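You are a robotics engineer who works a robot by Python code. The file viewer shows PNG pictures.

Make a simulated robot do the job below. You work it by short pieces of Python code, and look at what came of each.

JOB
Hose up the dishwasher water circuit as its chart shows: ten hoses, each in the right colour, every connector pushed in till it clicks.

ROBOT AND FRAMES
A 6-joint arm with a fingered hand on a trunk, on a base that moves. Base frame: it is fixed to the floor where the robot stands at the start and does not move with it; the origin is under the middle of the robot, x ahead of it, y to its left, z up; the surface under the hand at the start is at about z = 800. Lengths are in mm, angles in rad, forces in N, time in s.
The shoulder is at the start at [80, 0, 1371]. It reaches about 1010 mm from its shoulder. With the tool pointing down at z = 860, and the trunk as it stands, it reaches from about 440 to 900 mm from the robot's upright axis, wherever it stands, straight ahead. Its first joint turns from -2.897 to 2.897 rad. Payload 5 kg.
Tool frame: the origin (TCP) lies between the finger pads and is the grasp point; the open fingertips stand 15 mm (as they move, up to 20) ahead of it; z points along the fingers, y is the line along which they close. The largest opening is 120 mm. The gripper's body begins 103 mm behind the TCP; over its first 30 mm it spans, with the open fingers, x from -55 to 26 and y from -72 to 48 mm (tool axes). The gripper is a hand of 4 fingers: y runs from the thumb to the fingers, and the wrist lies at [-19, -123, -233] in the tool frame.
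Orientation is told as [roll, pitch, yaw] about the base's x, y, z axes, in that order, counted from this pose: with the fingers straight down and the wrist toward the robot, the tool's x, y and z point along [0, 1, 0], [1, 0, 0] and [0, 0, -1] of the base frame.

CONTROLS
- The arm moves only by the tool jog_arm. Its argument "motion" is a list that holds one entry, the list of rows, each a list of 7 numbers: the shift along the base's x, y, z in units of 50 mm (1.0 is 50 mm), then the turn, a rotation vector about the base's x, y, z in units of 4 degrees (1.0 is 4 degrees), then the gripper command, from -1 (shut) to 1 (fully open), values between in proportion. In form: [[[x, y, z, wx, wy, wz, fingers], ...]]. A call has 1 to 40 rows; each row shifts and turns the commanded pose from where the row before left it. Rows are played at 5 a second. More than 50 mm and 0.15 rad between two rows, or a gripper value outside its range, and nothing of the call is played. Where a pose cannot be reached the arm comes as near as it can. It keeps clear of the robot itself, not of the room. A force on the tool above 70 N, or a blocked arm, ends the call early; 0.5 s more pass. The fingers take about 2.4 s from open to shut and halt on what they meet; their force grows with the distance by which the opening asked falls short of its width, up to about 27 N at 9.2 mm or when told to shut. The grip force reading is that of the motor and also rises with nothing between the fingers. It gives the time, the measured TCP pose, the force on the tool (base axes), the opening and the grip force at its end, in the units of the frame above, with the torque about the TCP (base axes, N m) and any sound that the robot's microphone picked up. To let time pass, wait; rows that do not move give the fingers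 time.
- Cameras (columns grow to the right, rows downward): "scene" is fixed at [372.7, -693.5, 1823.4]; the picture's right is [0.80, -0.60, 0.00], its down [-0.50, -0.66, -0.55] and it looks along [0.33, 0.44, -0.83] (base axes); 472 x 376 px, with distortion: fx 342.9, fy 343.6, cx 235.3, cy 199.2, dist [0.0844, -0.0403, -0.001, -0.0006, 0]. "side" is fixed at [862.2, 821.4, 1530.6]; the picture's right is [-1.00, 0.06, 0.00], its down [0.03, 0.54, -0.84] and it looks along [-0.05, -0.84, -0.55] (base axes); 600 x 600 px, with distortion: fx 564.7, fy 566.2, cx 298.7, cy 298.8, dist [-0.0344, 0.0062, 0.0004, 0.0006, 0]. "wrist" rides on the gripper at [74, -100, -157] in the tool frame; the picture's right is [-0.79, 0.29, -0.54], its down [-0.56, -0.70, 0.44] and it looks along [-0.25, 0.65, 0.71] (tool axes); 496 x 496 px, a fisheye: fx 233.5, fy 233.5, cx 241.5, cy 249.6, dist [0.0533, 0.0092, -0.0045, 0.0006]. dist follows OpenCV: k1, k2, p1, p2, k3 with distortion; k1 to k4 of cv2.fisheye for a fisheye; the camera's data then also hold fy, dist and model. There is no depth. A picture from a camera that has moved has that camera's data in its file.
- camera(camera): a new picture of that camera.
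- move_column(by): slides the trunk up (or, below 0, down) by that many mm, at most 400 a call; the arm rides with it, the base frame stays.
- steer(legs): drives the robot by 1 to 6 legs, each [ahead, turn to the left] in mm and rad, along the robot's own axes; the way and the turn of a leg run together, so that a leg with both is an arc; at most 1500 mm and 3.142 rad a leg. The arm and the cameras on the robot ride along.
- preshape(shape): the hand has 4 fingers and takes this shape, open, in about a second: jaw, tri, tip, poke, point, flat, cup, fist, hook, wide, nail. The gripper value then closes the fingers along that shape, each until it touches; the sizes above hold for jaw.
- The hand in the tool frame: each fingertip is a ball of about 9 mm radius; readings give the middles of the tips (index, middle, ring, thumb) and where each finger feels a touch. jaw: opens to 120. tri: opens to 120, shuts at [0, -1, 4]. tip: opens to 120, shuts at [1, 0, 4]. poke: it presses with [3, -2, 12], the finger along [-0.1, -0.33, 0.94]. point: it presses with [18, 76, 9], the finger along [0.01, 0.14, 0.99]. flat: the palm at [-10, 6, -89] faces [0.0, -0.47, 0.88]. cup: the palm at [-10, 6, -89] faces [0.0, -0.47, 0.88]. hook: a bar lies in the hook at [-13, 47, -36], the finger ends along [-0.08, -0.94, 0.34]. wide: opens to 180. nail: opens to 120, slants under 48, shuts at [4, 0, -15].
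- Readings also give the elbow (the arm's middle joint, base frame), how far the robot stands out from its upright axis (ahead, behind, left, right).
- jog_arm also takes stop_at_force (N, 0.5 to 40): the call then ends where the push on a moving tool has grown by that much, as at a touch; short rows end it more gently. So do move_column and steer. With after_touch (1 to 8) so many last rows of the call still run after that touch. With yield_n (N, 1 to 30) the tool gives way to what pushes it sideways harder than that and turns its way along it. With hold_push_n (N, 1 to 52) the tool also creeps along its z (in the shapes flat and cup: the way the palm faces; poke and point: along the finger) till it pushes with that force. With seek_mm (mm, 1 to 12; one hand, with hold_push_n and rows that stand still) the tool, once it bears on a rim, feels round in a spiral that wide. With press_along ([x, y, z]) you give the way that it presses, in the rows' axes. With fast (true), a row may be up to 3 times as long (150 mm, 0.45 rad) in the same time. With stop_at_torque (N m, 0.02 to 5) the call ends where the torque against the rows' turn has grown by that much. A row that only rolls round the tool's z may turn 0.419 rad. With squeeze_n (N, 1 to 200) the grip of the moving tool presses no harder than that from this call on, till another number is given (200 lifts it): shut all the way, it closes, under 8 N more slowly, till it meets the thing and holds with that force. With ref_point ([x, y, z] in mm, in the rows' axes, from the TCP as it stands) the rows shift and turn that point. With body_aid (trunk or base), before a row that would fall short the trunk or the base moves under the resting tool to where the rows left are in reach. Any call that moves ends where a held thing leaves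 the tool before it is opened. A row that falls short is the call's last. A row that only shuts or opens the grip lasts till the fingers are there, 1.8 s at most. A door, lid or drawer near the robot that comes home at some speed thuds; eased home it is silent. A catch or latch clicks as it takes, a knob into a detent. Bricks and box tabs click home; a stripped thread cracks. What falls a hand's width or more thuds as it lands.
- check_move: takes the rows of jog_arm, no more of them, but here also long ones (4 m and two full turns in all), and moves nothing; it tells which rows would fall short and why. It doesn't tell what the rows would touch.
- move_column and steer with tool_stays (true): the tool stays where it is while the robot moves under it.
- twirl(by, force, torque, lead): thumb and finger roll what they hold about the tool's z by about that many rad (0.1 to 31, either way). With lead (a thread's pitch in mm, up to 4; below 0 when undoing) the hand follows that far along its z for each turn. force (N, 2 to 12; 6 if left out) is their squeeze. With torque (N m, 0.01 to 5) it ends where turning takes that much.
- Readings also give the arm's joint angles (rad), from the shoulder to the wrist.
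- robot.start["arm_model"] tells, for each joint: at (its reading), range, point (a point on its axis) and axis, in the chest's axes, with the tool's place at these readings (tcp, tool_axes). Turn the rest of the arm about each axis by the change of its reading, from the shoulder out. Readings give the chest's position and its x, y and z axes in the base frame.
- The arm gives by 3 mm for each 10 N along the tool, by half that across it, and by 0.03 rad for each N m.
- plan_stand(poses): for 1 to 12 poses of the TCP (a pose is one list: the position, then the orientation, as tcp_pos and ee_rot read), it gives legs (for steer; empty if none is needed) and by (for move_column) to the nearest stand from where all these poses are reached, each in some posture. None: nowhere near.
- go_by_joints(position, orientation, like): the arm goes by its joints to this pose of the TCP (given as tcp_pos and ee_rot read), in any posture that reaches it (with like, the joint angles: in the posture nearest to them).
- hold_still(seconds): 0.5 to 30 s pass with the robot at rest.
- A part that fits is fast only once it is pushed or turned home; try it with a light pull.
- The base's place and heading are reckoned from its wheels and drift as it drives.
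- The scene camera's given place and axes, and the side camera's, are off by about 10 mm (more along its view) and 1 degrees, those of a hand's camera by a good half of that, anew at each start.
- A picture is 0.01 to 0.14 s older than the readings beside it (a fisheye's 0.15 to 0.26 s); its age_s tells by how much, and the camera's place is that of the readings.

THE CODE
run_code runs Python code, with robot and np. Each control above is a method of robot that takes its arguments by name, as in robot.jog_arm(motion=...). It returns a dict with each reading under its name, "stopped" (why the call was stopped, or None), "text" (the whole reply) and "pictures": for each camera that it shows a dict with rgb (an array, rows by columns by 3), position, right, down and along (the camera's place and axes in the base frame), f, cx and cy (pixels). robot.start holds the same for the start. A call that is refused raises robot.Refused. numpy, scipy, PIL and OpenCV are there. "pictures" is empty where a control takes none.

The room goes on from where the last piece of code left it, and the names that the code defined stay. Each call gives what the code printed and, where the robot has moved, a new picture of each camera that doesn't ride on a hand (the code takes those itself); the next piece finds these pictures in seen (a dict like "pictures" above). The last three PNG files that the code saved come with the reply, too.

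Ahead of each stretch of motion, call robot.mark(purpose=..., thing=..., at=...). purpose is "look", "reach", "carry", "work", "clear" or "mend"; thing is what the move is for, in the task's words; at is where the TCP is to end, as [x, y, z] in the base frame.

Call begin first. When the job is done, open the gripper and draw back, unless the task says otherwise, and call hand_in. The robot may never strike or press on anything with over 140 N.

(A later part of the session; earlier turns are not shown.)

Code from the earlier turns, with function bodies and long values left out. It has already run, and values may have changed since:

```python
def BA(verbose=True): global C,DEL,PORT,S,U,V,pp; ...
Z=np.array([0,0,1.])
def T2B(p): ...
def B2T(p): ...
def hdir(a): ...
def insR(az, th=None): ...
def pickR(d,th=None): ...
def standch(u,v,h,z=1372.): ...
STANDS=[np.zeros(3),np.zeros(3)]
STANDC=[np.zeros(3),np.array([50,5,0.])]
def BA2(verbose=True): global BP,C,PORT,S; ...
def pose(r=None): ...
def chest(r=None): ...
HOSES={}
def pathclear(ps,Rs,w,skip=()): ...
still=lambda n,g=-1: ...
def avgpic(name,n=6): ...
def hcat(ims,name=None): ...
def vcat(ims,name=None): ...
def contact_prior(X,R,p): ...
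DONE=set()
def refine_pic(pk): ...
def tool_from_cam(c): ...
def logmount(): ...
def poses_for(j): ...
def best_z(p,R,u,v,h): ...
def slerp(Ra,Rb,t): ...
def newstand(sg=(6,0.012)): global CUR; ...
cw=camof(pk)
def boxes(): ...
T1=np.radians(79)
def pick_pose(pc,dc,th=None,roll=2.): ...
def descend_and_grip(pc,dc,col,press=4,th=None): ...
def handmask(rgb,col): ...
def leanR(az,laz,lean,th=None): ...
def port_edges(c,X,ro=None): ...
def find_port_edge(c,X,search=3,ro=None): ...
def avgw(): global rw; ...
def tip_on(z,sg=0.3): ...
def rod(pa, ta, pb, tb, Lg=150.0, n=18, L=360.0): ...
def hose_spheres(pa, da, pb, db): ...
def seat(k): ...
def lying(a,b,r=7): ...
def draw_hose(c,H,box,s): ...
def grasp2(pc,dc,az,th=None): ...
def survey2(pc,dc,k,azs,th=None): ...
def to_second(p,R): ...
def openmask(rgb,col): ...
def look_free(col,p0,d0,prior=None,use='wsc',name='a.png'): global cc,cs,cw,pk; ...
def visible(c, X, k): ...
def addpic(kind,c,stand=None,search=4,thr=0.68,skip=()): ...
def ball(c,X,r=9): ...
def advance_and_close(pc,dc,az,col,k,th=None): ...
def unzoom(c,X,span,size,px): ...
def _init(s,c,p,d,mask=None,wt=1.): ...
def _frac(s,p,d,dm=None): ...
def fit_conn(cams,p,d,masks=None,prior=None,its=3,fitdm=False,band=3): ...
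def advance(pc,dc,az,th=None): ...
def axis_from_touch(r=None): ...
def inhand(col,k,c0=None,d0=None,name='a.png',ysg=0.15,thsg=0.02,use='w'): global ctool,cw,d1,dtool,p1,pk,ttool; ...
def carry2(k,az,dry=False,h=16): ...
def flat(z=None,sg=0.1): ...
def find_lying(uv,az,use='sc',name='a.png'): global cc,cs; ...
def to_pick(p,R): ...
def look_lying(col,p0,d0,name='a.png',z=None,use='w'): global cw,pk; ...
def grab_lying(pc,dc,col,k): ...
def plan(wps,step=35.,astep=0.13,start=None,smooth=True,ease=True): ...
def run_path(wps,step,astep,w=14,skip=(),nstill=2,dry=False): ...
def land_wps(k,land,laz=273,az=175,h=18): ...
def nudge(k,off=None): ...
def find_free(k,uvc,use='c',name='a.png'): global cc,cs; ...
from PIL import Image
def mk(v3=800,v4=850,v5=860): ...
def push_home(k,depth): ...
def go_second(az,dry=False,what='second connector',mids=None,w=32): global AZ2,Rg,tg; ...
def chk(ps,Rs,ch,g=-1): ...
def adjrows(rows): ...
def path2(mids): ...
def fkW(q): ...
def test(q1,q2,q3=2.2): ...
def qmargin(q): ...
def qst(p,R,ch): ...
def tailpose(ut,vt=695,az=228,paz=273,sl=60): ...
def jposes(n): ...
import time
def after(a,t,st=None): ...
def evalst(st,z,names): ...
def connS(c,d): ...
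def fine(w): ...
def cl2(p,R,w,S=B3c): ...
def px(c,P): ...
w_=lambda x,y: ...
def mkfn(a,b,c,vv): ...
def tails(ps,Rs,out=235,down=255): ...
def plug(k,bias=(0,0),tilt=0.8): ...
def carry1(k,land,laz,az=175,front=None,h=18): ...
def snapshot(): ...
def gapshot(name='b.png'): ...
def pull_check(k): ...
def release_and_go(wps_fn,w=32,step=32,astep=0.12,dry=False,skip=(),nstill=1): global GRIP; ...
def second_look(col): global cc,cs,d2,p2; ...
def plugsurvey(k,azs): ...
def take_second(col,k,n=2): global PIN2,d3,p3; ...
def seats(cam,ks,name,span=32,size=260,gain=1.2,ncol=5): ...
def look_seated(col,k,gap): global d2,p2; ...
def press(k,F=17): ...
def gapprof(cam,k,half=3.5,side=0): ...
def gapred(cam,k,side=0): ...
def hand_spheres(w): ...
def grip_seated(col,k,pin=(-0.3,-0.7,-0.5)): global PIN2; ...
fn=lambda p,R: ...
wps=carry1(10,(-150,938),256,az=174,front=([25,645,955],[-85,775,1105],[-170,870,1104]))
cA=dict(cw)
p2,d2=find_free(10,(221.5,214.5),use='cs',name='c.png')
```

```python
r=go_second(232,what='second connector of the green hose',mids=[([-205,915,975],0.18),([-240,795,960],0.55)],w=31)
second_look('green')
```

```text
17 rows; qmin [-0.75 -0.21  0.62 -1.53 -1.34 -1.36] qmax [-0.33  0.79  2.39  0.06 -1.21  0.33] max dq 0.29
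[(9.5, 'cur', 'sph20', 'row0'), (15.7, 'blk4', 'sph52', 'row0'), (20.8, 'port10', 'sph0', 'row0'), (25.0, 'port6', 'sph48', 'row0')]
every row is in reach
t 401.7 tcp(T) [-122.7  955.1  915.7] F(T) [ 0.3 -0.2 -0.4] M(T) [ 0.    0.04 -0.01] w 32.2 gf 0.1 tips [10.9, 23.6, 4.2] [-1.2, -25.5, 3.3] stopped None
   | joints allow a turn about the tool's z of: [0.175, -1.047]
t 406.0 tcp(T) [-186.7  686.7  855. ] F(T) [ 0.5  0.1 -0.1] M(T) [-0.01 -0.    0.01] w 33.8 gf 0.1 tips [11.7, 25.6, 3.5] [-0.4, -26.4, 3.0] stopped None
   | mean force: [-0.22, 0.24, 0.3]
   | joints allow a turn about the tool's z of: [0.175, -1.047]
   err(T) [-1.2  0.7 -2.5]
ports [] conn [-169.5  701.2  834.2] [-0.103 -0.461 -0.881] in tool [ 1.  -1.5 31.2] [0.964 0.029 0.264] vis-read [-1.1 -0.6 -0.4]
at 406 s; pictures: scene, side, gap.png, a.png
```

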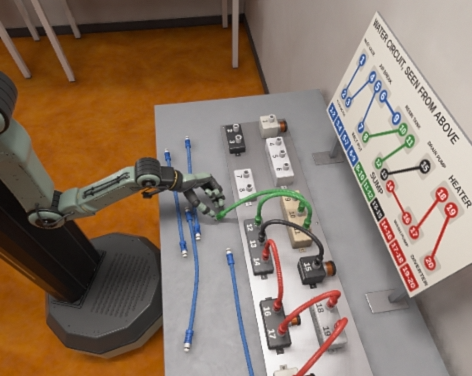

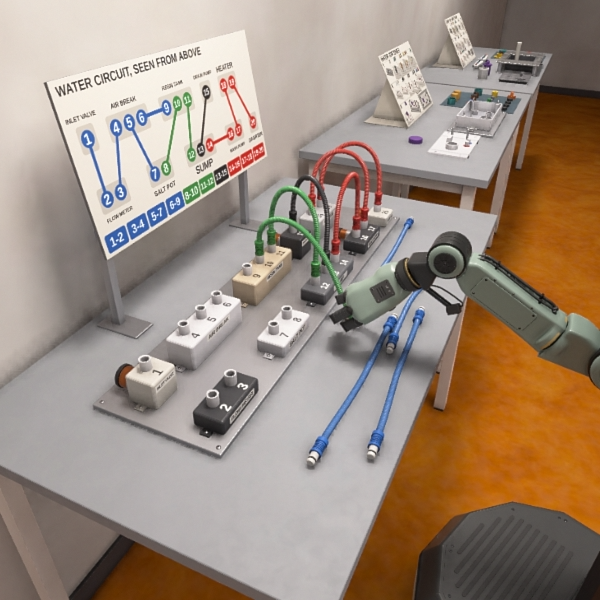

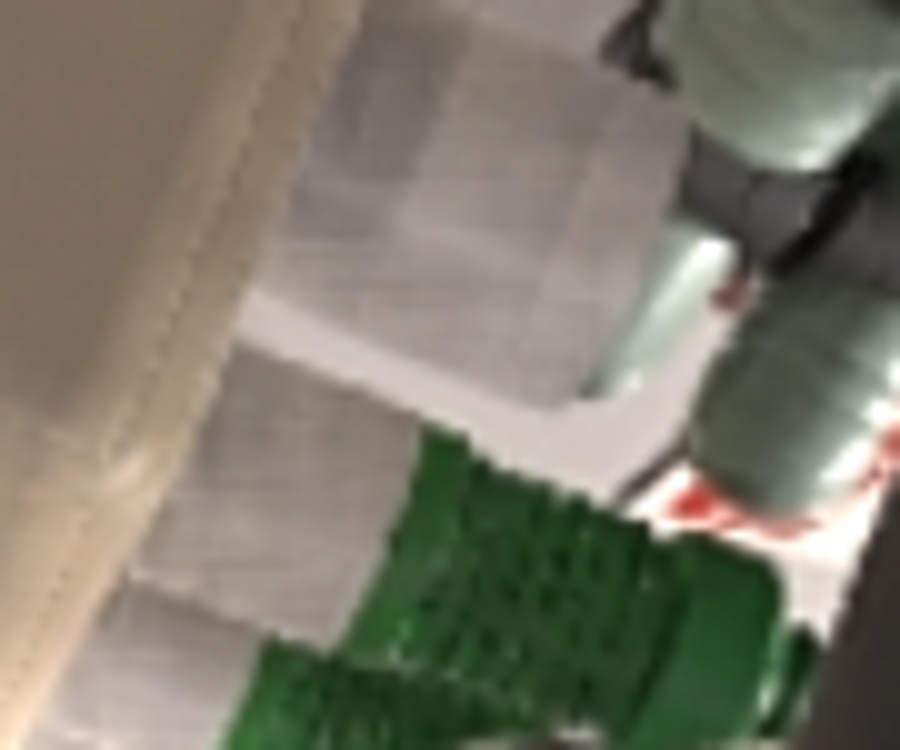

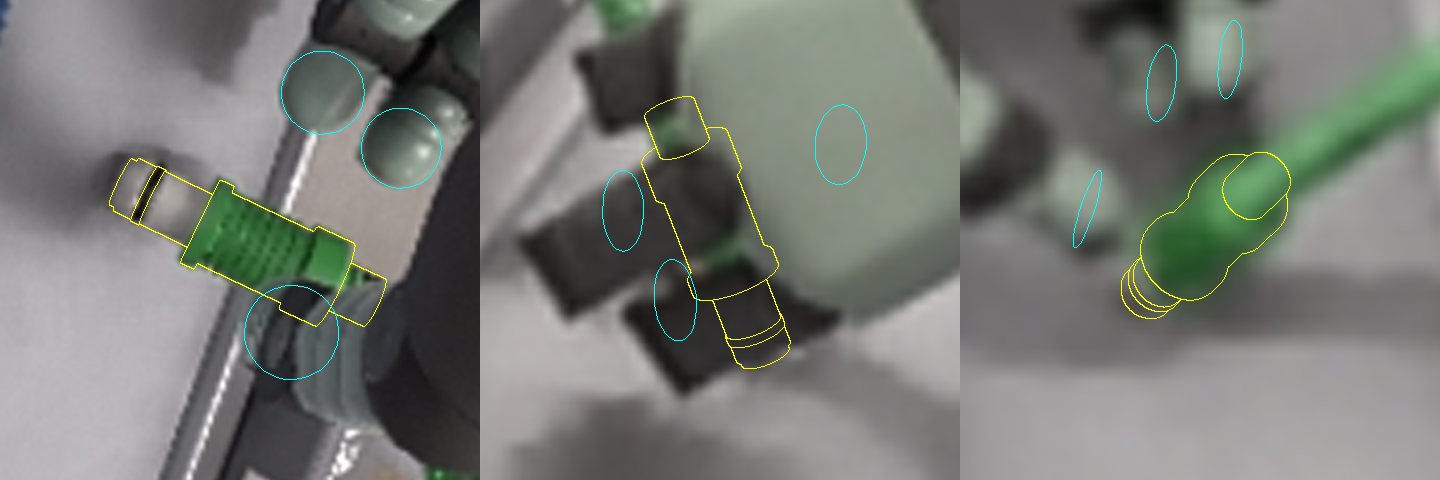

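```python
ok=take_second('green',8)
if ok: plugsurvey(8,(175,185,195,205,215,250))
```

```text
delta [ 19.442  17.528 -17.445] [ 0.006 -0.028 -0.009]
t 407.0 tcp(T) [-167.8  703.8  837.3] F(T) [-0.1  0.5  0.1] M(T) [-0.    0.01  0.  ] w 33.8 gf 0.1 tips [11.7, 25.6, 3.5] [-0.4, -26.4, 3.0] stopped None
   | joints allow a turn about the tool's z of: [0.349, -1.396]
ports [] conn [-168.6  701.4  833.9] [-0.117 -0.468 -0.876] in tool [4.6 0.7 1. ] [0.969 0.008 0.248] vis-read [ 0.4 -0.5  0.7]
corr [0. 0. 0.]
t 409.3 tcp(T) [-168.   703.6  837.6] F(T) [-0.8  0.4 -0.2] M(T) [ 0.01 -0.   -0.01] w 12.8 gf 27.5 tips [12.4, 15.0, 4.8] [-0.1, -17.0, 3.2] stopped None
   | mean force: [-0.15, 0.14, 0.2]
   | touch: [[12.7, 9.1, 4.4], [-10.9, 10.4, 1.5], -, [0.2, -10.4, 1.7]]
   | joints allow a turn about the tool's z of: [0.349, -1.396]
[[12.4, 15.0, 4.8], [-10.4, 16.2, 4.3], [-32.4, -6.8, -74.4], [-0.1, -17.0, 3.2]]
prior d [ 0.969 -0.015  0.248]
ports seen [] touch axis [ 0.6 -0.5  0. ] in tool [ 4.6 -0.8  1.9] [ 0.974 -0.034  0.224] theta 77.0 tip-port [  82.6 -128.8  -61.9] d [-0.098 -0.508 -0.856] vis-read [ 0.4 -0.3  0.8]
175 [(18.9, 'blk7', 0), (22.9, 'table', 52), (23.1, 'port7', 5)] [(22.4, 'blk7', 0)] [-0.86  0.44  1.18 -1.41 -1.52  0.11]
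185 [(16.0, 'port7', 5), (18.9, 'blk7', 0), (22.9, 'table', 52)] [(20.4, 'port7', 7)] [-0.86  0.31  1.37 -1.38 -1.36  0.01]
195 [(9.5, 'port7', 5), (18.9, 'blk7', 0), (22.9, 'table', 52)] [(13.6, 'port7', 7)] [-0.85  0.2   1.53 -1.33 -1.18 -0.08]
205 [(4.9, 'port7', 5), (16.5, 'B1', 52), (18.9, 'blk7', 0)] [(9.3, 'port7', 5)] [-0.81  0.1   1.66 -1.25 -0.99 -0.17]
215 [(2.7, 'port7', 58), (8.1, 'B1', 52), (18.9, 'blk7', 0)] [(6.6, 'port7', 58)] [-0.74  0.01  1.77 -1.11 -0.78 -0.31]
250 [(5.2, 'port7', 58), (7.7, 'B1', 52), (8.4, 'B3', 52)] [(2.8, 'port7', 56)] [-0.33 -0.12  1.9   0.74 -0.49 -2.14]
at 409 s; pictures: scene, side, c.png, a.png
```

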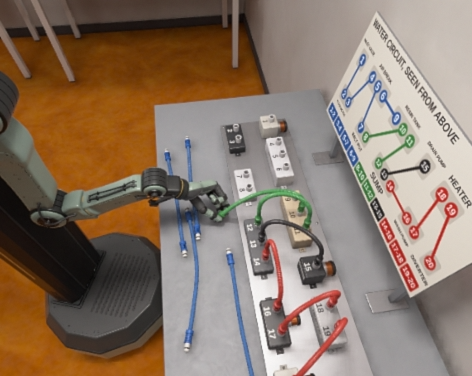

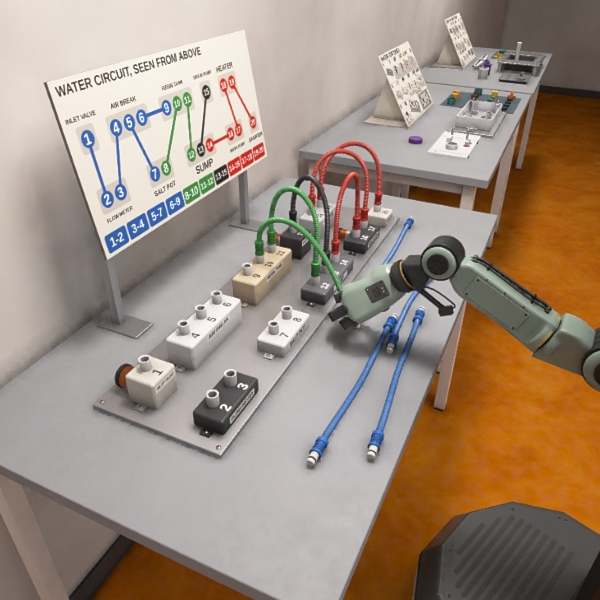

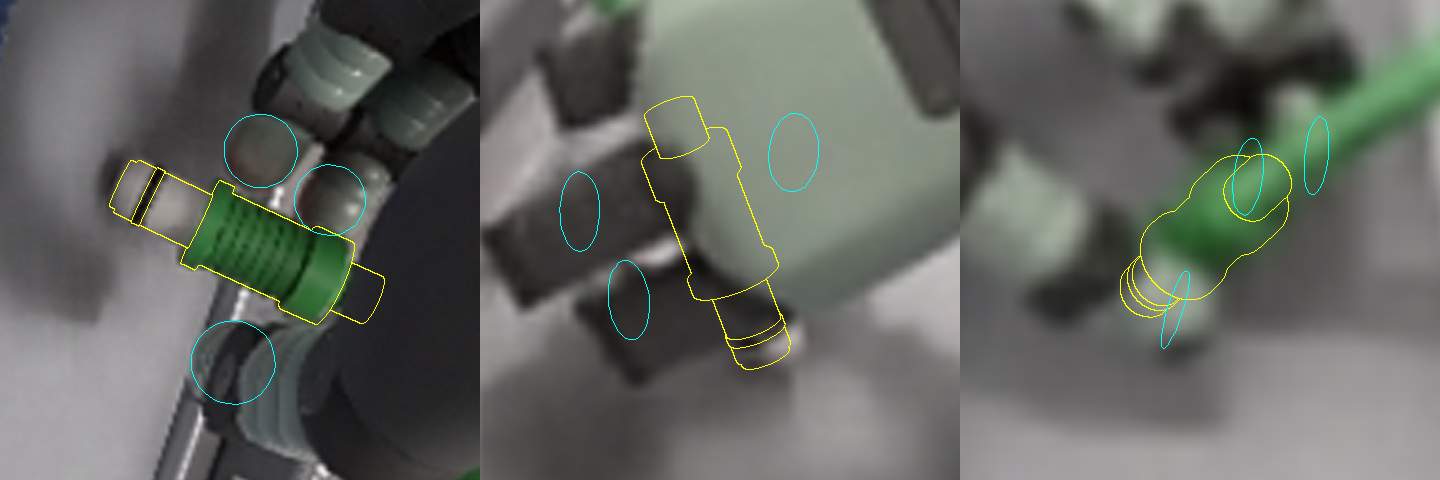

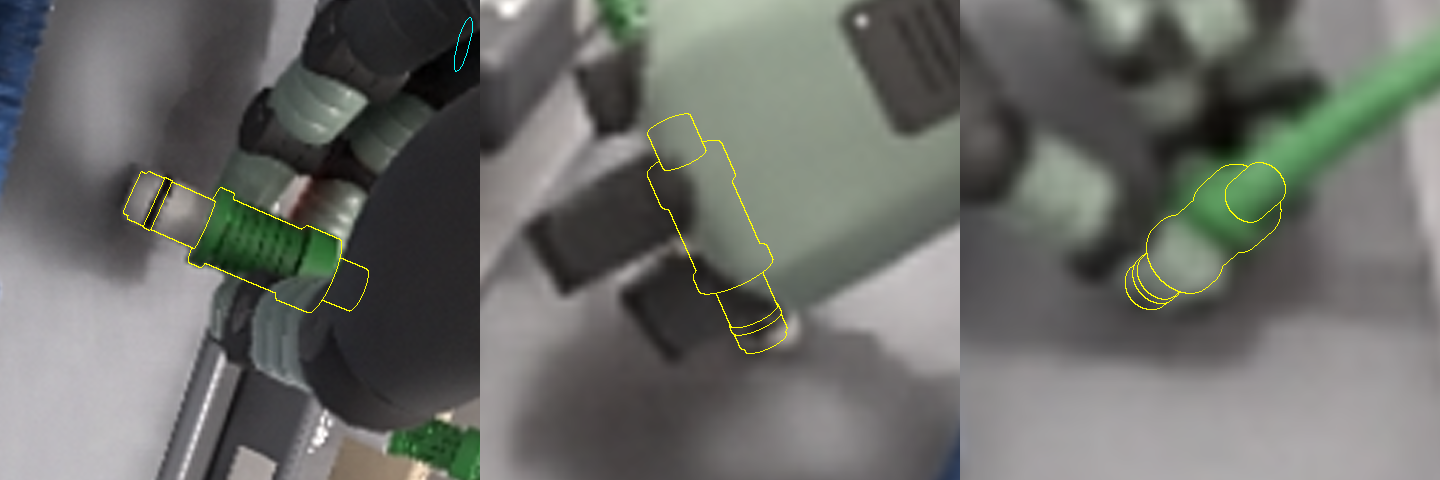

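```python
r=carry2(8,190,h=17)
pw,Rw=inhand('green',8,thsg=0.015)
```

```text
[(19.6, 'table', 'sph0', 'row0'), (36.9, 'port8', 'sph0', 'row13'), (37.0, 'board', 'sph10', 'row0'), (37.3, 'blk7', 'sph56', 'row4')] tip [(10.0, 'port8', 11), (20.8, 'table', 0)] seated [(14.3, 'port7', 5), (21.4, 'blk7', 0)]
14 rows; qmin [-0.86 -0.18  1.56 -1.33 -1.3  -1.36] qmax [-0.29  0.26  2.2   0.06 -1.05 -0.15] max dq 0.14
t 412.7 tcp(T) [-254.   809.8  923.8] F(T) [ 0.2 -0.4  0. ] M(T) [-0.   -0.01  0.02] w 12.8 gf 27.6 tips [12.4, 15.0, 4.8] [-0.1, -17.0, 3.2] stopped None
   | mean force: [-0.05, -0.08, -0.1]
   | touch: [[13.2, 9.0, 5.2], [-10.8, 10.2, 2.0], -, [-0.2, -9.9, 1.9]]
   | joints allow a turn about the tool's z of: [1.396, -1.745]
   err(T) [ 0.1 -2.7  1. ] rot [-0.005  0.003  0.006] q [-0.86, 0.257, 0.0, 1.56, -1.33, -1.295, -0.145]
ports seen [4, 5, 6] touch axis [ 0.5 -0.4  1.2] in tool [ 4.7 -0.8  2.3] [ 0.976 -0.029  0.215] theta 77.6 tip-port [-0.9 -2.7 17.3] d [-0.006  0.004 -1.   ] vis-read [-1.2 -0.2 -0.6]
at 413 s; pictures: scene, side, a.png
```

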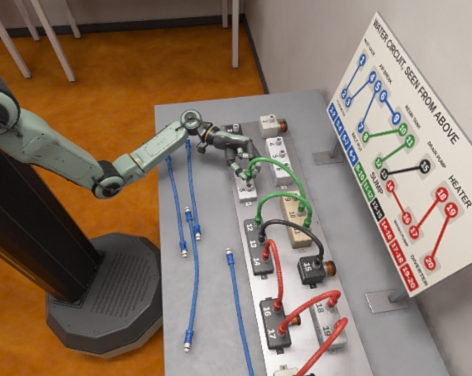

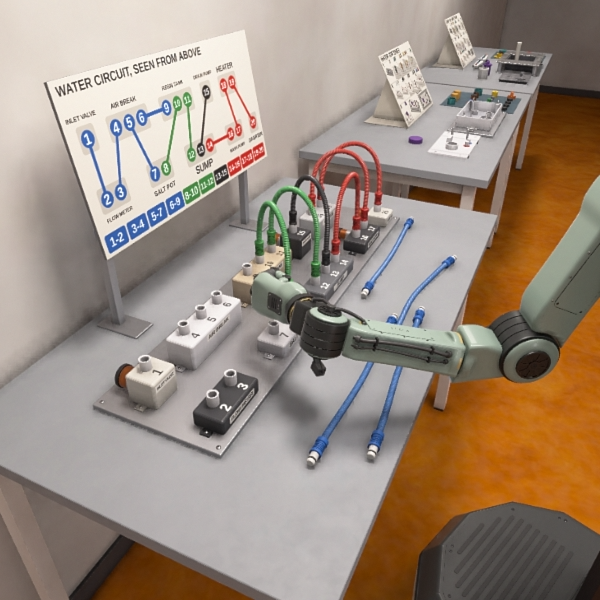

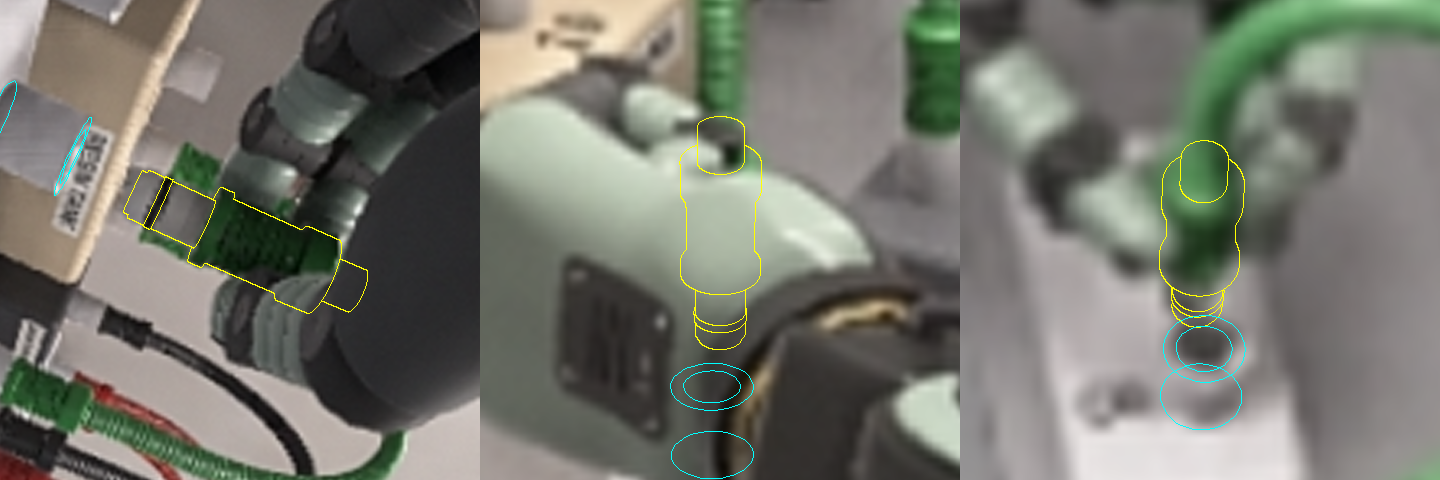

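```python
ok=plug(8)
```

```text
t 413.6 tcp(T) [-253.4  814.4  912.1] F(T) [ 0.1  0.9 -0.2] M(T) [-0.01 -0.   -0.02] w 12.8 gf 27.0 tips [12.4, 15.0, 4.8] [-0.1, -17.0, 3.2] stopped None
   | touch: [[12.8, 9.3, 5.2], [-11.5, 10.9, 2.1], -, [0.5, -10.2, 1.5]]
   | joints allow a turn about the tool's z of: [1.396, -1.92]
above rim [-0.3  1.9  5.6]
t 415.3 tcp(T) [-253.5  812.5  894.8] F(T) [-1.1  0.8  2.2] M(T) [-0.    0.02  0.02] w 12.8 gf 27.5 tips [12.4, 15.0, 4.8] [0.8, -16.6, 3.5] stopped None
   | touch: [[11.4, 8.9, 5.4], [-10.5, 9.2, 2.1], -, [0.9, -10.7, 2.2]]
   | joints allow a turn about the tool's z of: [1.222, -2.269]
tip [ -0.5   0.2 -11.7]
t 417.1 tcp(T) [-252.4  812.8  885. ] F(T) [ 0.6  5.1 20.1] M(T) [ 0.16 -0.   -0.03] w 12.8 gf 27.0 tips [9.8, 15.4, 5.4] [-2.0, -15.5, 3.0] stopped None
   | touch: [[11.0, 10.1, 4.9], [-10.8, 10.1, 2.9], -, [-1.9, -9.8, 1.3]]
   | joints allow a turn about the tool's z of: [1.047, -2.094]
   | heard: snap
push moved [ 1.1  0.2 -9.8]
t 418.1 tcp(T) [-252.6  813.8  885.4] F(T) [-1.7  3.  -6.1] M(T) [0.01 0.06 0.01] w 12.7 gf 26.4 tips [10.6, 15.8, 5.2] [-0.1, -16.2, 3.2] stopped None
   | touch: [[11.6, 9.9, 4.5], [-10.9, 9.3, 3.3], -, [0.2, -10.4, 1.0]]
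   | joints allow a turn about the tool's z of: [1.222, -2.269]
pull rose 0.4 F 6.1
t 418.7 tcp(T) [-253.4  814.   884.5] F(T) [-2.2 -0.2  1.8] M(T) [0.04 0.02 0.  ] w 12.4 gf 27.4 tips [10.7, 14.6, 4.5] [-1.2, -16.2, 3.3] stopped None
   | touch: [[11.4, 10.3, 3.1], [-10.9, 9.9, 2.2], -, [0.2, -10.2, 0.7]]
   | joints allow a turn about the tool's z of: [1.222, -2.094]
HELD
at 419 s; pictures: scene, side, b.png
```

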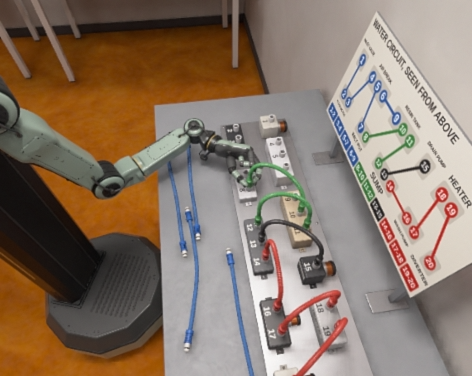

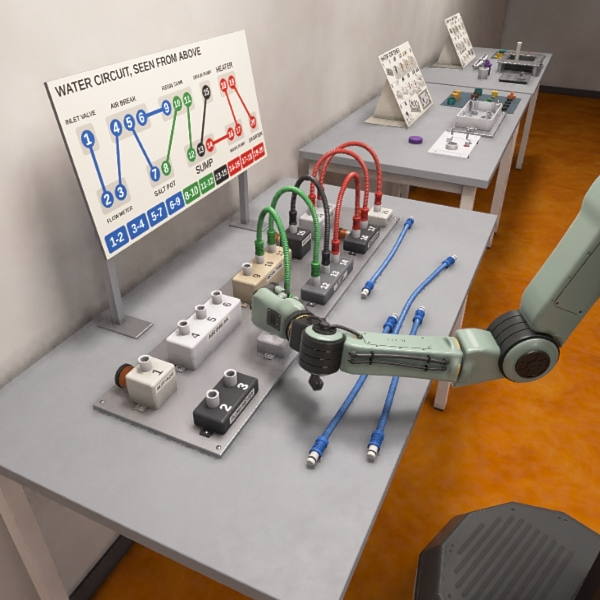

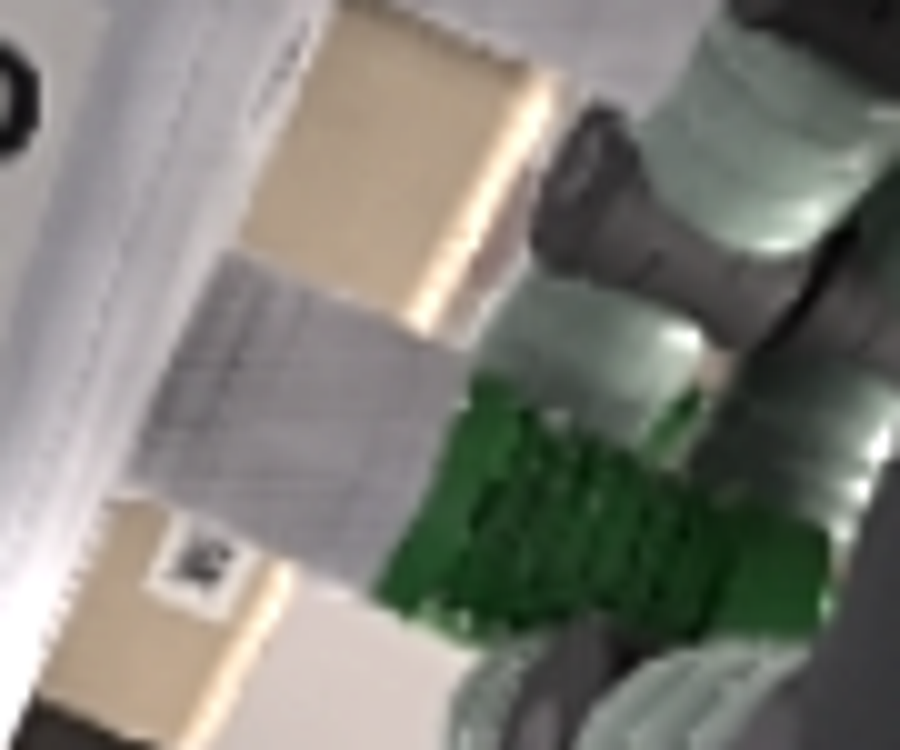

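```python
HOSES.pop('cur'); HOSES['a10']=hose_spheres(seat(10),-Z,seat(8),-Z)
def tailpose(ut,vt,az,paz,sl=58):
    d=hdir(paz)*np.cos(np.radians(sl))-Z*np.sin(np.radians(sl)); tg,R,_=grasp2(T2B([ut,vt,833]),d,az,np.radians(75)); return tg,R
def jposes(pick,a,b,land,tail,paz,gaz,az2):
    Rp=pickR(hdir(180),T1); u,v=pick
    out=[('pick',T2B([u,v,815]),Rp),('pickup',T2B([u,v,865]),Rp),('land',T2B([land[0],land[1],1040]),leanR(175,255,25))]
    R1=insR(175,T1); out+=[('in1',PORT[a]+Z*16,R1),('in1b',PORT[a]+Z*32-R1[:,2]*38,R1)]
    t,Rg=tailpose(*tail,gaz,paz); out+=[('mid',T2B([tail[0]-70,815,955]),slerp(R1,Rg,.5)),('pp',t-Rg[:,2]*65+Z*24,Rg),('g2',t,Rg)]
    R2=insR(az2,np.radians(75)); out+=[('in2u',PORT[b]+Z*60,R2),('in2',PORT[b]+Z*16,R2),('in2b',PORT[b]+Z*32-R2[:,2]*38,R2)]
    return out
JP={'96':jposes((-20,710),9,6,(-330,935),(-355,745),228,218,175),'57':jposes((-532,616),5,7,(-375,935),(-415,705),258,228,228),
    '43':jposes((-477,535),4,3,(-440,935),(-490,705),255,228,200),'12':jposes((-177,592),1,2,(-550,935),(-585,705),260,228,215),
    '57b':jposes((-177,592),5,7,(-375,935),(-415,705),258,228,228),'43b':jposes((-532,616),4,3,(-440,935),(-490,705),255,228,200),'12b':jposes((-477,535),1,2,(-550,935),(-585,705),260,228,215)}
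G={}; t0=time.time()
for u in range(-720,-299,40):
  for v in (130,160,190,220,250):
    for h in (45,70,90,115,135,155,180):
      for z in (1290,1328,1370):
        ch=standch(u,v,h,z); row={}
        for n,P in JP.items():
            m=(9,'')
            for l,a,b in P:
                m=min(m,(qmargin(qst(a,b,ch)),l))
                if m[0]<0: break
            row[n]=m
        G[(u,v,h,z)]=row
print(time.time()-t0)
for combo in (['96','57','43','12'],['96','57','43'],['96','57'],['57','43','12'],['43','12'],['96'],['57'],['43'],['12']):
    L=sorted([(round(min(r[n][0] for n in combo),2),k,min(r[n] for n in combo)[1]) for k,r in G.items()],reverse=True)[:5]; print(combo,[(float(a),b,c) for a,b,c in L])
```

```text
17.756062030792236
['96', '57', '43', '12'] [(0.01, (-480, 190, 135, 1328), 'pick'), (-0.0, (-320, 220, 70, 1328), 'in2b'), (-0.0, (-560, 220, 115, 1290), 'pickup'), (-0.01, (-520, 220, 135, 1290), 'pickup'), (-0.01, (-520, 190, 115, 1328), 'pick')]
['96', '57', '43'] [(0.09, (-480, 160, 135, 1328), 'pick'), (0.06, (-480, 130, 135, 1290), 'pick'), (0.04, (-440, 160, 135, 1328), 'pick'), (0.03, (-480, 160, 135, 1290), 'pickup'), (0.01, (-480, 190, 135, 1328), 'pick')]
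['96', '57'] [(0.19, (-440, 130, 135, 1290), 'pick'), (0.19, (-560, 130, 45, 1290), 'pick'), (0.16, (-480, 130, 115, 1290), 'pick'), (0.16, (-560, 130, 70, 1290), 'pick'), (0.15, (-400, 130, 115, 1290), 'pick')]
['57', '43', '12'] [(0.16, (-680, 130, 90, 1328), 'pickup'), (0.16, (-720, 160, 45, 1328), 'pickup'), (0.16, (-720, 130, 70, 1328), 'pickup'), (0.15, (-560, 160, 135, 1328), 'in1b'), (0.15, (-600, 160, 115, 1328), 'g2')]
['43', '12'] [(0.16, (-680, 130, 90, 1328), 'pickup'), (0.16, (-720, 160, 45, 1328), 'pickup'), (0.16, (-720, 130, 70, 1328), 'pickup'), (0.15, (-560, 160, 135, 1328), 'in1b'), (0.15, (-600, 160, 115, 1328), 'g2')]
['96'] [(0.33, (-480, 130, 115, 1290), 'pp'), (0.32, (-400, 130, 70, 1290), 'pp'), (0.32, (-520, 130, 90, 1290), 'pp'), (0.31, (-360, 130, 115, 1290), 'pp'), (0.31, (-360, 130, 90, 1290), 'pickup')]
['57'] [(0.32, (-640, 220, 135, 1370), 'pickup'), (0.29, (-640, 190, 135, 1370), 'pp'), (0.28, (-680, 220, 135, 1370), 'in2'), (0.28, (-680, 190, 135, 1370), 'in2'), (0.27, (-520, 220, 155, 1370), 'pp')]
['43'] [(0.2, (-560, 160, 135, 1328), 'pp'), (0.19, (-680, 160, 115, 1370), 'pp'), (0.18, (-640, 130, 115, 1328), 'pickup'), (0.18, (-720, 160, 90, 1370), 'pp'), (0.17, (-600, 160, 135, 1328), 'pickup')]
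['12'] [(0.24, (-720, 130, 115, 1290), 'pp'), (0.21, (-600, 130, 115, 1290), 'pp'), (0.21, (-680, 130, 115, 1290), 'pp'), (0.2, (-640, 130, 115, 1290), 'pp'), (0.2, (-680, 130, 90, 1328), 'in2')]
at 419 s; pictures: none, as the robot has not moved
```

```python
import inspect
print(pose()[0], B2T(pose()[0]), DONE)
```

```text
[ 836.758 -163.108  884.5  ] [-253.388  813.98   884.5  ] {8, 10, 11, 12, 13, 14, 15, 16, 17, 18, 19, 20}
at 419 s; pictures: none, as the robot has not moved
```

```python
a=avgpic('side',2); b=avgpic('scene',2)
Image.fromarray(np.clip(a['rgb'],0,255).astype(np.uint8)).resize((1200,1200),Image.BICUBIC).save('a.png')
Image.fromarray(np.clip(b['rgb'],0,255).astype(np.uint8)).resize((1416,1128),Image.BICUBIC).save('b.png')
print(robot.start['text'])
print(STANDS, STANDC)
print(JP.keys() if isinstance(JP,dict) else type(JP), type(G))
```

```text
time_s: 0.0
tcp_pos: [696.2, -161.3, 1111.6]
ee_rot: [-0.001, 0.0, 0.001]
ft_force: [0.4, 0.2, 0.3]
moment: [-0.03, -0.04, 0.01]
gripper_width: 119.3
grip_force: 0.1
shape: jaw
fingertips: [[8.2, 67.8, 4.1], [-13.7, 68.7, 4.6], [-36.2, 69.1, -0.6], [0.5, -69.4, 1.7]]
joint angles: [0.349, 0.716, 0.0, 1.806, 0.22, -1.899, -0.211]
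elbow: [358.6, -102.5, 1089.9]
trunk travel left (down, up): [-650.0, 190.0]
robot x, y, heading: [3.5, -1.8, -0.0]
stands out: [788.0, 296.0, 338.0, 338.0]
chest position: [-0.1, -0.5, 1372.6]
chest axes: [[1.0, 0.0, -0.0001], [0.0, 1.0, 0.0001], [0.0001, -0.0001, 1.0]]
[array([0., 0., 0.]), array([-0.775,  0.665, -0.002]), array([ 3.438,  1.273, -0.007]), array([ 2.907,  2.923, -0.012]), array([ 2.79 ,  3.281, -0.012])] [array([0., 0., 0.]), array([50.,  5.,  0.]), array([50.,  5.,  0.]), array([50.,  5.,  0.]), array([50.,  5.,  0.])]
dict_keys(['96', '57', '43', '12', '57b', '43b', '12b']) <class 'dict'>
at 419 s; pictures: a.png, b.png
```

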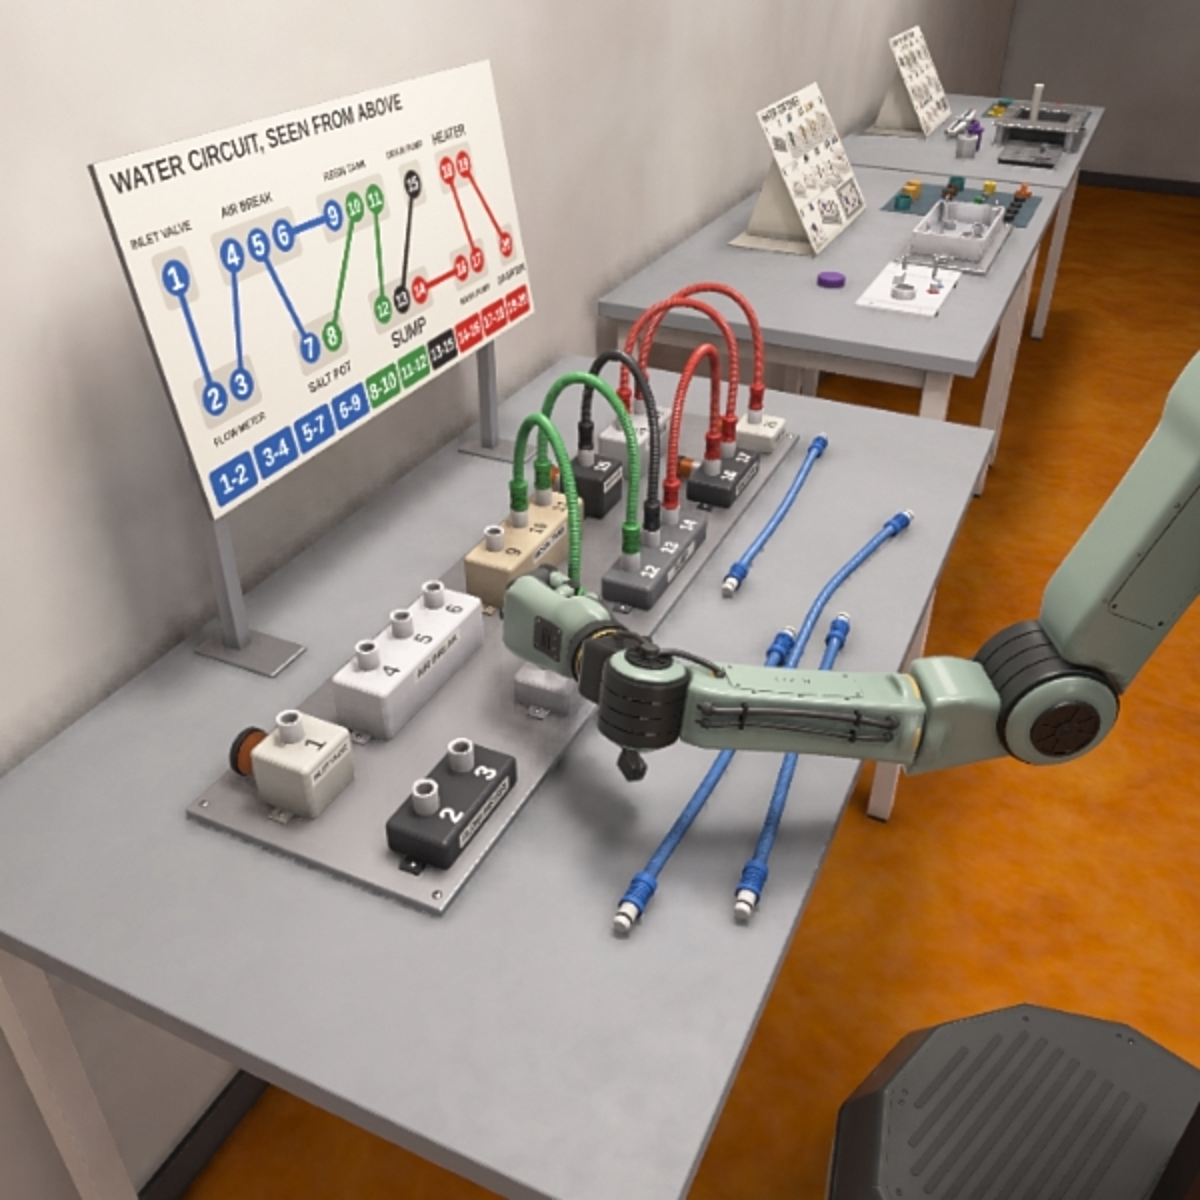

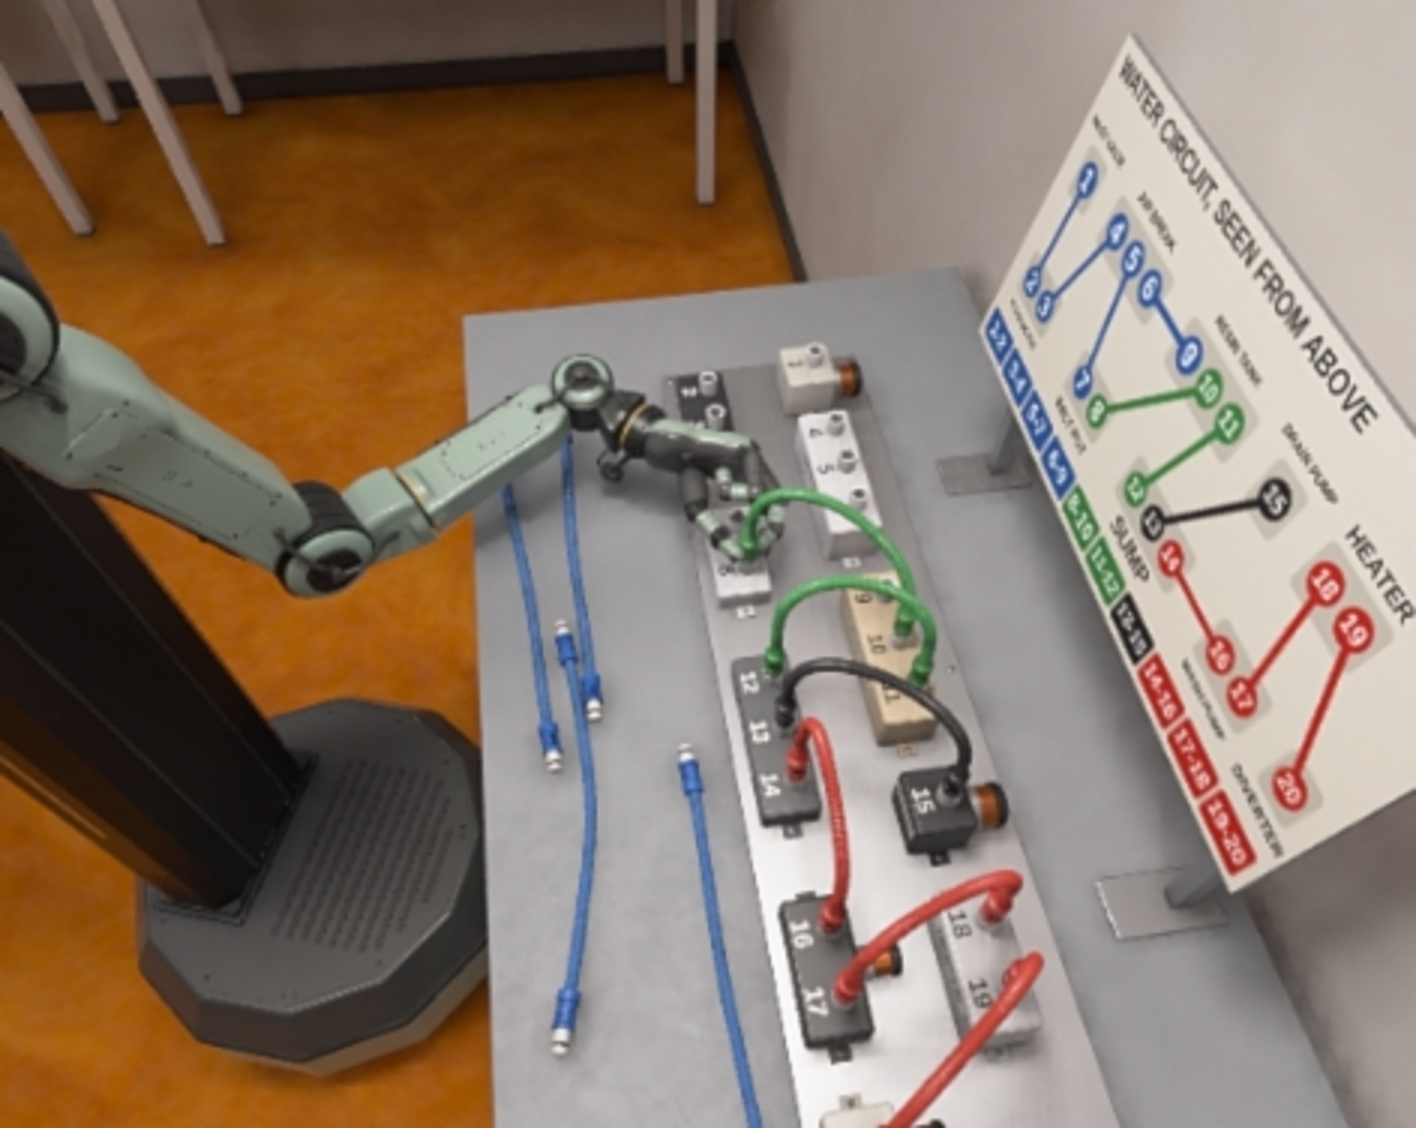

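```python
for k,v in JP.items(): print(k,type(v),len(v),[x[0] if isinstance(x[0],str) else B2T(x[0]).round() for x in (v if not isinstance(v,dict) else v.items())])
pf,df=find_lying((-20,710),180,use='sc'); tg,Rp=pick_pose(pf,df)
o,Rc=chest(); oT=B2T(o); h0=np.degrees(np.arctan2(Rc[1,0],Rc[0,0])-np.arctan2(U[1],U[0])); print(oT,h0,B2T(tg))
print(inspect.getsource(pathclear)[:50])
```

```text
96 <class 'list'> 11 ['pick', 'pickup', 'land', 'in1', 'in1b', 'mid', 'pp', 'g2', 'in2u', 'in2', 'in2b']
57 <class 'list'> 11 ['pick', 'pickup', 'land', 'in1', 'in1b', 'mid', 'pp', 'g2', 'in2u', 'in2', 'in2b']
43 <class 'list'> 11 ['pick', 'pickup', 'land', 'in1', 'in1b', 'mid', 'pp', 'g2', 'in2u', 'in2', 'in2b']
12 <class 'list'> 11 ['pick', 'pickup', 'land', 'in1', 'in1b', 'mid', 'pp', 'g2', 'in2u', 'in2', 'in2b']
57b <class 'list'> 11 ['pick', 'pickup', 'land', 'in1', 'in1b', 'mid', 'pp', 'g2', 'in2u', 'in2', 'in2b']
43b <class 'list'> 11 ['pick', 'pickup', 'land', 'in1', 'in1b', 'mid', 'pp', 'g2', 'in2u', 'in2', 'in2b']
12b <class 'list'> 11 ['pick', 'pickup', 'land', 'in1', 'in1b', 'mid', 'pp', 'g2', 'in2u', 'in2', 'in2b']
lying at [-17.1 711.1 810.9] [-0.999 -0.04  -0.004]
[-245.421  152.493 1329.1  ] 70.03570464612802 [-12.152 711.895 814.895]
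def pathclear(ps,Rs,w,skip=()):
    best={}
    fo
at 419 s; pictures: a.png
```

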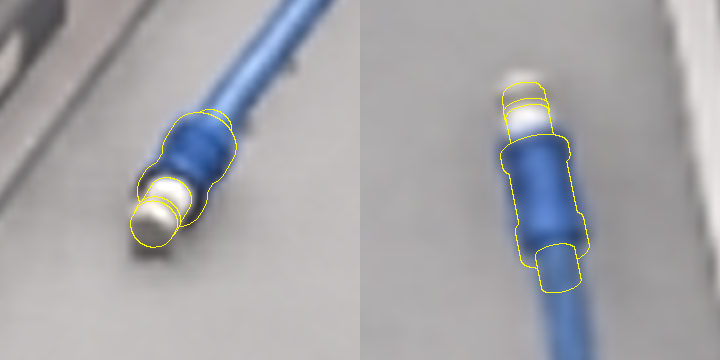

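```python
def marg(job,st):
    ch=standch(*st); m=[(qmargin(qst(p,R,ch)),n) for n,p,R in JP[job]]; m.sort(); return [(round(a,2),b) for a,b in m[:2]]
for st in [(-480,160,135,1329),(-480,140,135,1329),(-460,160,140,1329),(-500,160,140,1329),(-500,175,135,1329),(-520,165,130,1329),(-540,160,135,1329),(-480,170,150,1329),(-480,170,120,1329),(-480,170,135,1300),(-500,170,135,1360)]:
    print(st,[(j,marg(j,st)) for j in ('96','57','43','12')])
```

```text
(-480, 160, 135, 1329) [('96', [(np.float64(0.09), 'pick'), (np.float64(0.26), 'in1')]), ('57', [(np.float64(0.09), 'pick'), (np.float64(0.15), 'pickup')]), ('43', [(np.float64(0.11), 'pickup'), (np.float64(0.18), 'g2')]), ('12', [(-9, 'in1'), (-9, 'in1b')])]
(-480, 140, 135, 1329) [('96', [(-9, 'in1'), (-9, 'pick')]), ('57', [(np.float64(0.12), 'in1'), (np.float64(0.14), 'pick')]), ('43', [(-9, 'in1'), (-9, 'in1b')]), ('12', [(-9, 'in1'), (-9, 'in1b')])]
(-460, 160, 140, 1329) [('96', [(np.float64(0.19), 'pick'), (np.float64(0.19), 'pickup')]), ('57', [(np.float64(0.09), 'pick'), (np.float64(0.15), 'pickup')]), ('43', [(np.float64(0.11), 'pickup'), (np.float64(0.17), 'in1')]), ('12', [(-9, 'in1'), (-9, 'in1b')])]
(-500, 160, 140, 1329) [('96', [(-9, 'pick'), (np.float64(-0.07), 'pickup')]), ('57', [(np.float64(0.12), 'pick'), (np.float64(0.18), 'pickup')]), ('43', [(np.float64(0.15), 'pickup'), (np.float64(0.2), 'g2')]), ('12', [(-9, 'in1'), (-9, 'in1b')])]
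(-500, 175, 135, 1329) [('96', [(-9, 'pick'), (np.float64(0.23), 'pickup')]), ('57', [(np.float64(0.07), 'pick'), (np.float64(0.13), 'pickup')]), ('43', [(np.float64(0.11), 'pickup'), (np.float64(0.15), 'g2')]), ('12', [(np.float64(0.0), 'in1b'), (np.float64(0.11), 'in1')])]
(-520, 165, 130, 1329) [('96', [(-9, 'pick'), (-9, 'pickup')]), ('57', [(np.float64(0.09), 'pick'), (np.float64(0.15), 'pickup')]), ('43', [(np.float64(0.14), 'pickup'), (np.float64(0.17), 'g2')]), ('12', [(np.float64(0.02), 'in1b'), (np.float64(0.11), 'in1')])]
(-540, 160, 135, 1329) [('96', [(-9, 'pick'), (-9, 'pickup')]), ('57', [(np.float64(0.14), 'pick'), (np.float64(0.2), 'pickup')]), ('43', [(np.float64(0.19), 'pickup'), (np.float64(0.2), 'pp')]), ('12', [(np.float64(0.01), 'in1b'), (np.float64(0.07), 'in1')])]
(-480, 170, 150, 1329) [('96', [(-9, 'pick'), (np.float64(-0.0), 'pickup')]), ('57', [(np.float64(0.18), 'pick'), (np.float64(0.18), 'pickup')]), ('43', [(np.float64(0.14), 'pickup'), (np.float64(0.2), 'g2')]), ('12', [(-9, 'in1'), (-9, 'in1b')])]
(-480, 170, 120, 1329) [('96', [(np.float64(0.25), 'pp'), (np.float64(0.25), 'g2')]), ('57', [(np.float64(0.02), 'pick'), (np.float64(0.08), 'pickup')]), ('43', [(np.float64(-0.07), 'pick'), (np.float64(-0.07), 'pickup')]), ('12', [(-9, 'in1b'), (np.float64(-0.07), 'in1')])]
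(-480, 170, 135, 1300) [('96', [(np.float64(0.25), 'pick'), (np.float64(0.25), 'pickup')]), ('57', [(np.float64(0.1), 'pick'), (np.float64(0.16), 'pickup')]), ('43', [(np.float64(0.03), 'pickup'), (np.float64(0.14), 'pick')]), ('12', [(np.float64(0.03), 'in1b'), (np.float64(0.13), 'pickup')])]
(-500, 170, 135, 1360) [('96', [(-9, 'pick'), (np.float64(-0.02), 'pickup')]), ('57', [(np.float64(0.05), 'pick'), (np.float64(0.1), 'pickup')]), ('43', [(np.float64(0.12), 'pp'), (np.float64(0.14), 'g2')]), ('12', [(-9, 'in1'), (-9, 'in1b')])]
at 419 s; pictures: none, as the robot has not moved
```

```python
import itertools,time,functools
@functools.lru_cache(None)
def mj(job,u,v,h,z):
    ch=standch(u,v,h,z); m=9
    for n,p,R in JP[job]:
        m=min(m,qmargin(qst(p,R,ch)))
        if m<0: break
    return m
t0=time.time(); res=[]
for z in (1329,1300):
  for u in (-400,-430,-460,-490):
    for v in (130,150,170,190):
      for h in (115,130,145,160):
        m96=mj('96',u,v,h,z)
        if m96<0.1: continue
        mA=[m96]+[mj(j,u,v,h,z) for j in ('57','43')]
        for a in (60,100,140):
          for t in (-30,-15,0,15,30):
            B=after(a,t,(u,v,h)); B=(round(B[0]/5)*5,round(B[1]/5)*5,B[2],z)
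            m12=mj('12',*B)
            if m12<0.05: continue
            mB=[mj('57',*B),mj('43',*B),m12]
            for n in (1,2,3):
                res.append((round(min(mA[:n]+mB[n-1:]),3),n,(u,v,h,z),(a,t),B))
    if time.time()-t0>100: print('cut',z,u); break
res.sort(reverse=True)
for r_ in res[:25]: print(r_)
print(time.time()-t0)
```

```text
(np.float64(0.081), 3, (-460, 150, 145, 1300), (60, -15), (-505, 190, 130, 1300))
(np.float64(0.077), 2, (-460, 130, 115, 1329), (60, 15), (-490, 180, 130, 1329))
(np.float64(0.075), 3, (-460, 150, 145, 1300), (60, -30), (-500, 195, 115, 1300))
(np.float64(0.073), 3, (-430, 170, 145, 1329), (60, -15), (-475, 210, 130, 1329))
(np.float64(0.073), 3, (-430, 170, 145, 1329), (60, -30), (-470, 215, 115, 1329))
(np.float64(0.068), 3, (-460, 150, 145, 1300), (100, -15), (-535, 215, 130, 1300))
(np.float64(0.068), 3, (-490, 150, 130, 1300), (60, 0), (-530, 195, 130, 1300))
(np.float64(0.068), 3, (-490, 150, 130, 1300), (60, -15), (-520, 200, 115, 1300))
(np.float64(0.067), 2, (-490, 150, 115, 1329), (60, 15), (-520, 200, 130, 1329))
(np.float64(0.066), 2, (-460, 150, 130, 1329), (60, 0), (-500, 195, 130, 1329))
(np.float64(0.056), 2, (-490, 130, 115, 1300), (60, 15), (-520, 180, 130, 1300))
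(np.float64(0.056), 1, (-490, 130, 115, 1300), (60, 15), (-520, 180, 130, 1300))
(np.float64(0.05), 3, (-490, 150, 130, 1300), (60, -30), (-515, 205, 100, 1300))
(np.float64(0.048), 2, (-490, 150, 130, 1300), (60, 0), (-530, 195, 130, 1300))
(np.float64(0.048), 1, (-490, 150, 130, 1300), (60, 0), (-530, 195, 130, 1300))
(np.float64(0.046), 2, (-460, 150, 115, 1329), (60, 15), (-490, 200, 130, 1329))
(np.float64(0.039), 3, (-460, 170, 130, 1329), (60, 0), (-500, 215, 130, 1329))
(np.float64(0.038), 2, (-460, 130, 115, 1329), (100, 15), (-515, 215, 130, 1329))
(np.float64(0.038), 2, (-490, 130, 115, 1300), (100, 15), (-545, 215, 130, 1300))
(np.float64(0.038), 1, (-490, 130, 115, 1300), (100, 15), (-545, 215, 130, 1300))
(np.float64(0.036), 2, (-460, 130, 130, 1300), (60, 0), (-500, 175, 130, 1300))
(np.float64(0.036), 1, (-460, 130, 130, 1300), (60, 0), (-500, 175, 130, 1300))
(np.float64(0.034), 2, (-460, 170, 130, 1329), (60, 0), (-500, 215, 130, 1329))
(np.float64(0.031), 3, (-490, 170, 130, 1300), (60, 0), (-530, 215, 130, 1300))
(np.float64(0.031), 1, (-460, 130, 115, 1329), (60, 15), (-490, 180, 130, 1329))
3.626054048538208
at 419 s; pictures: none, as the robot has not moved
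```

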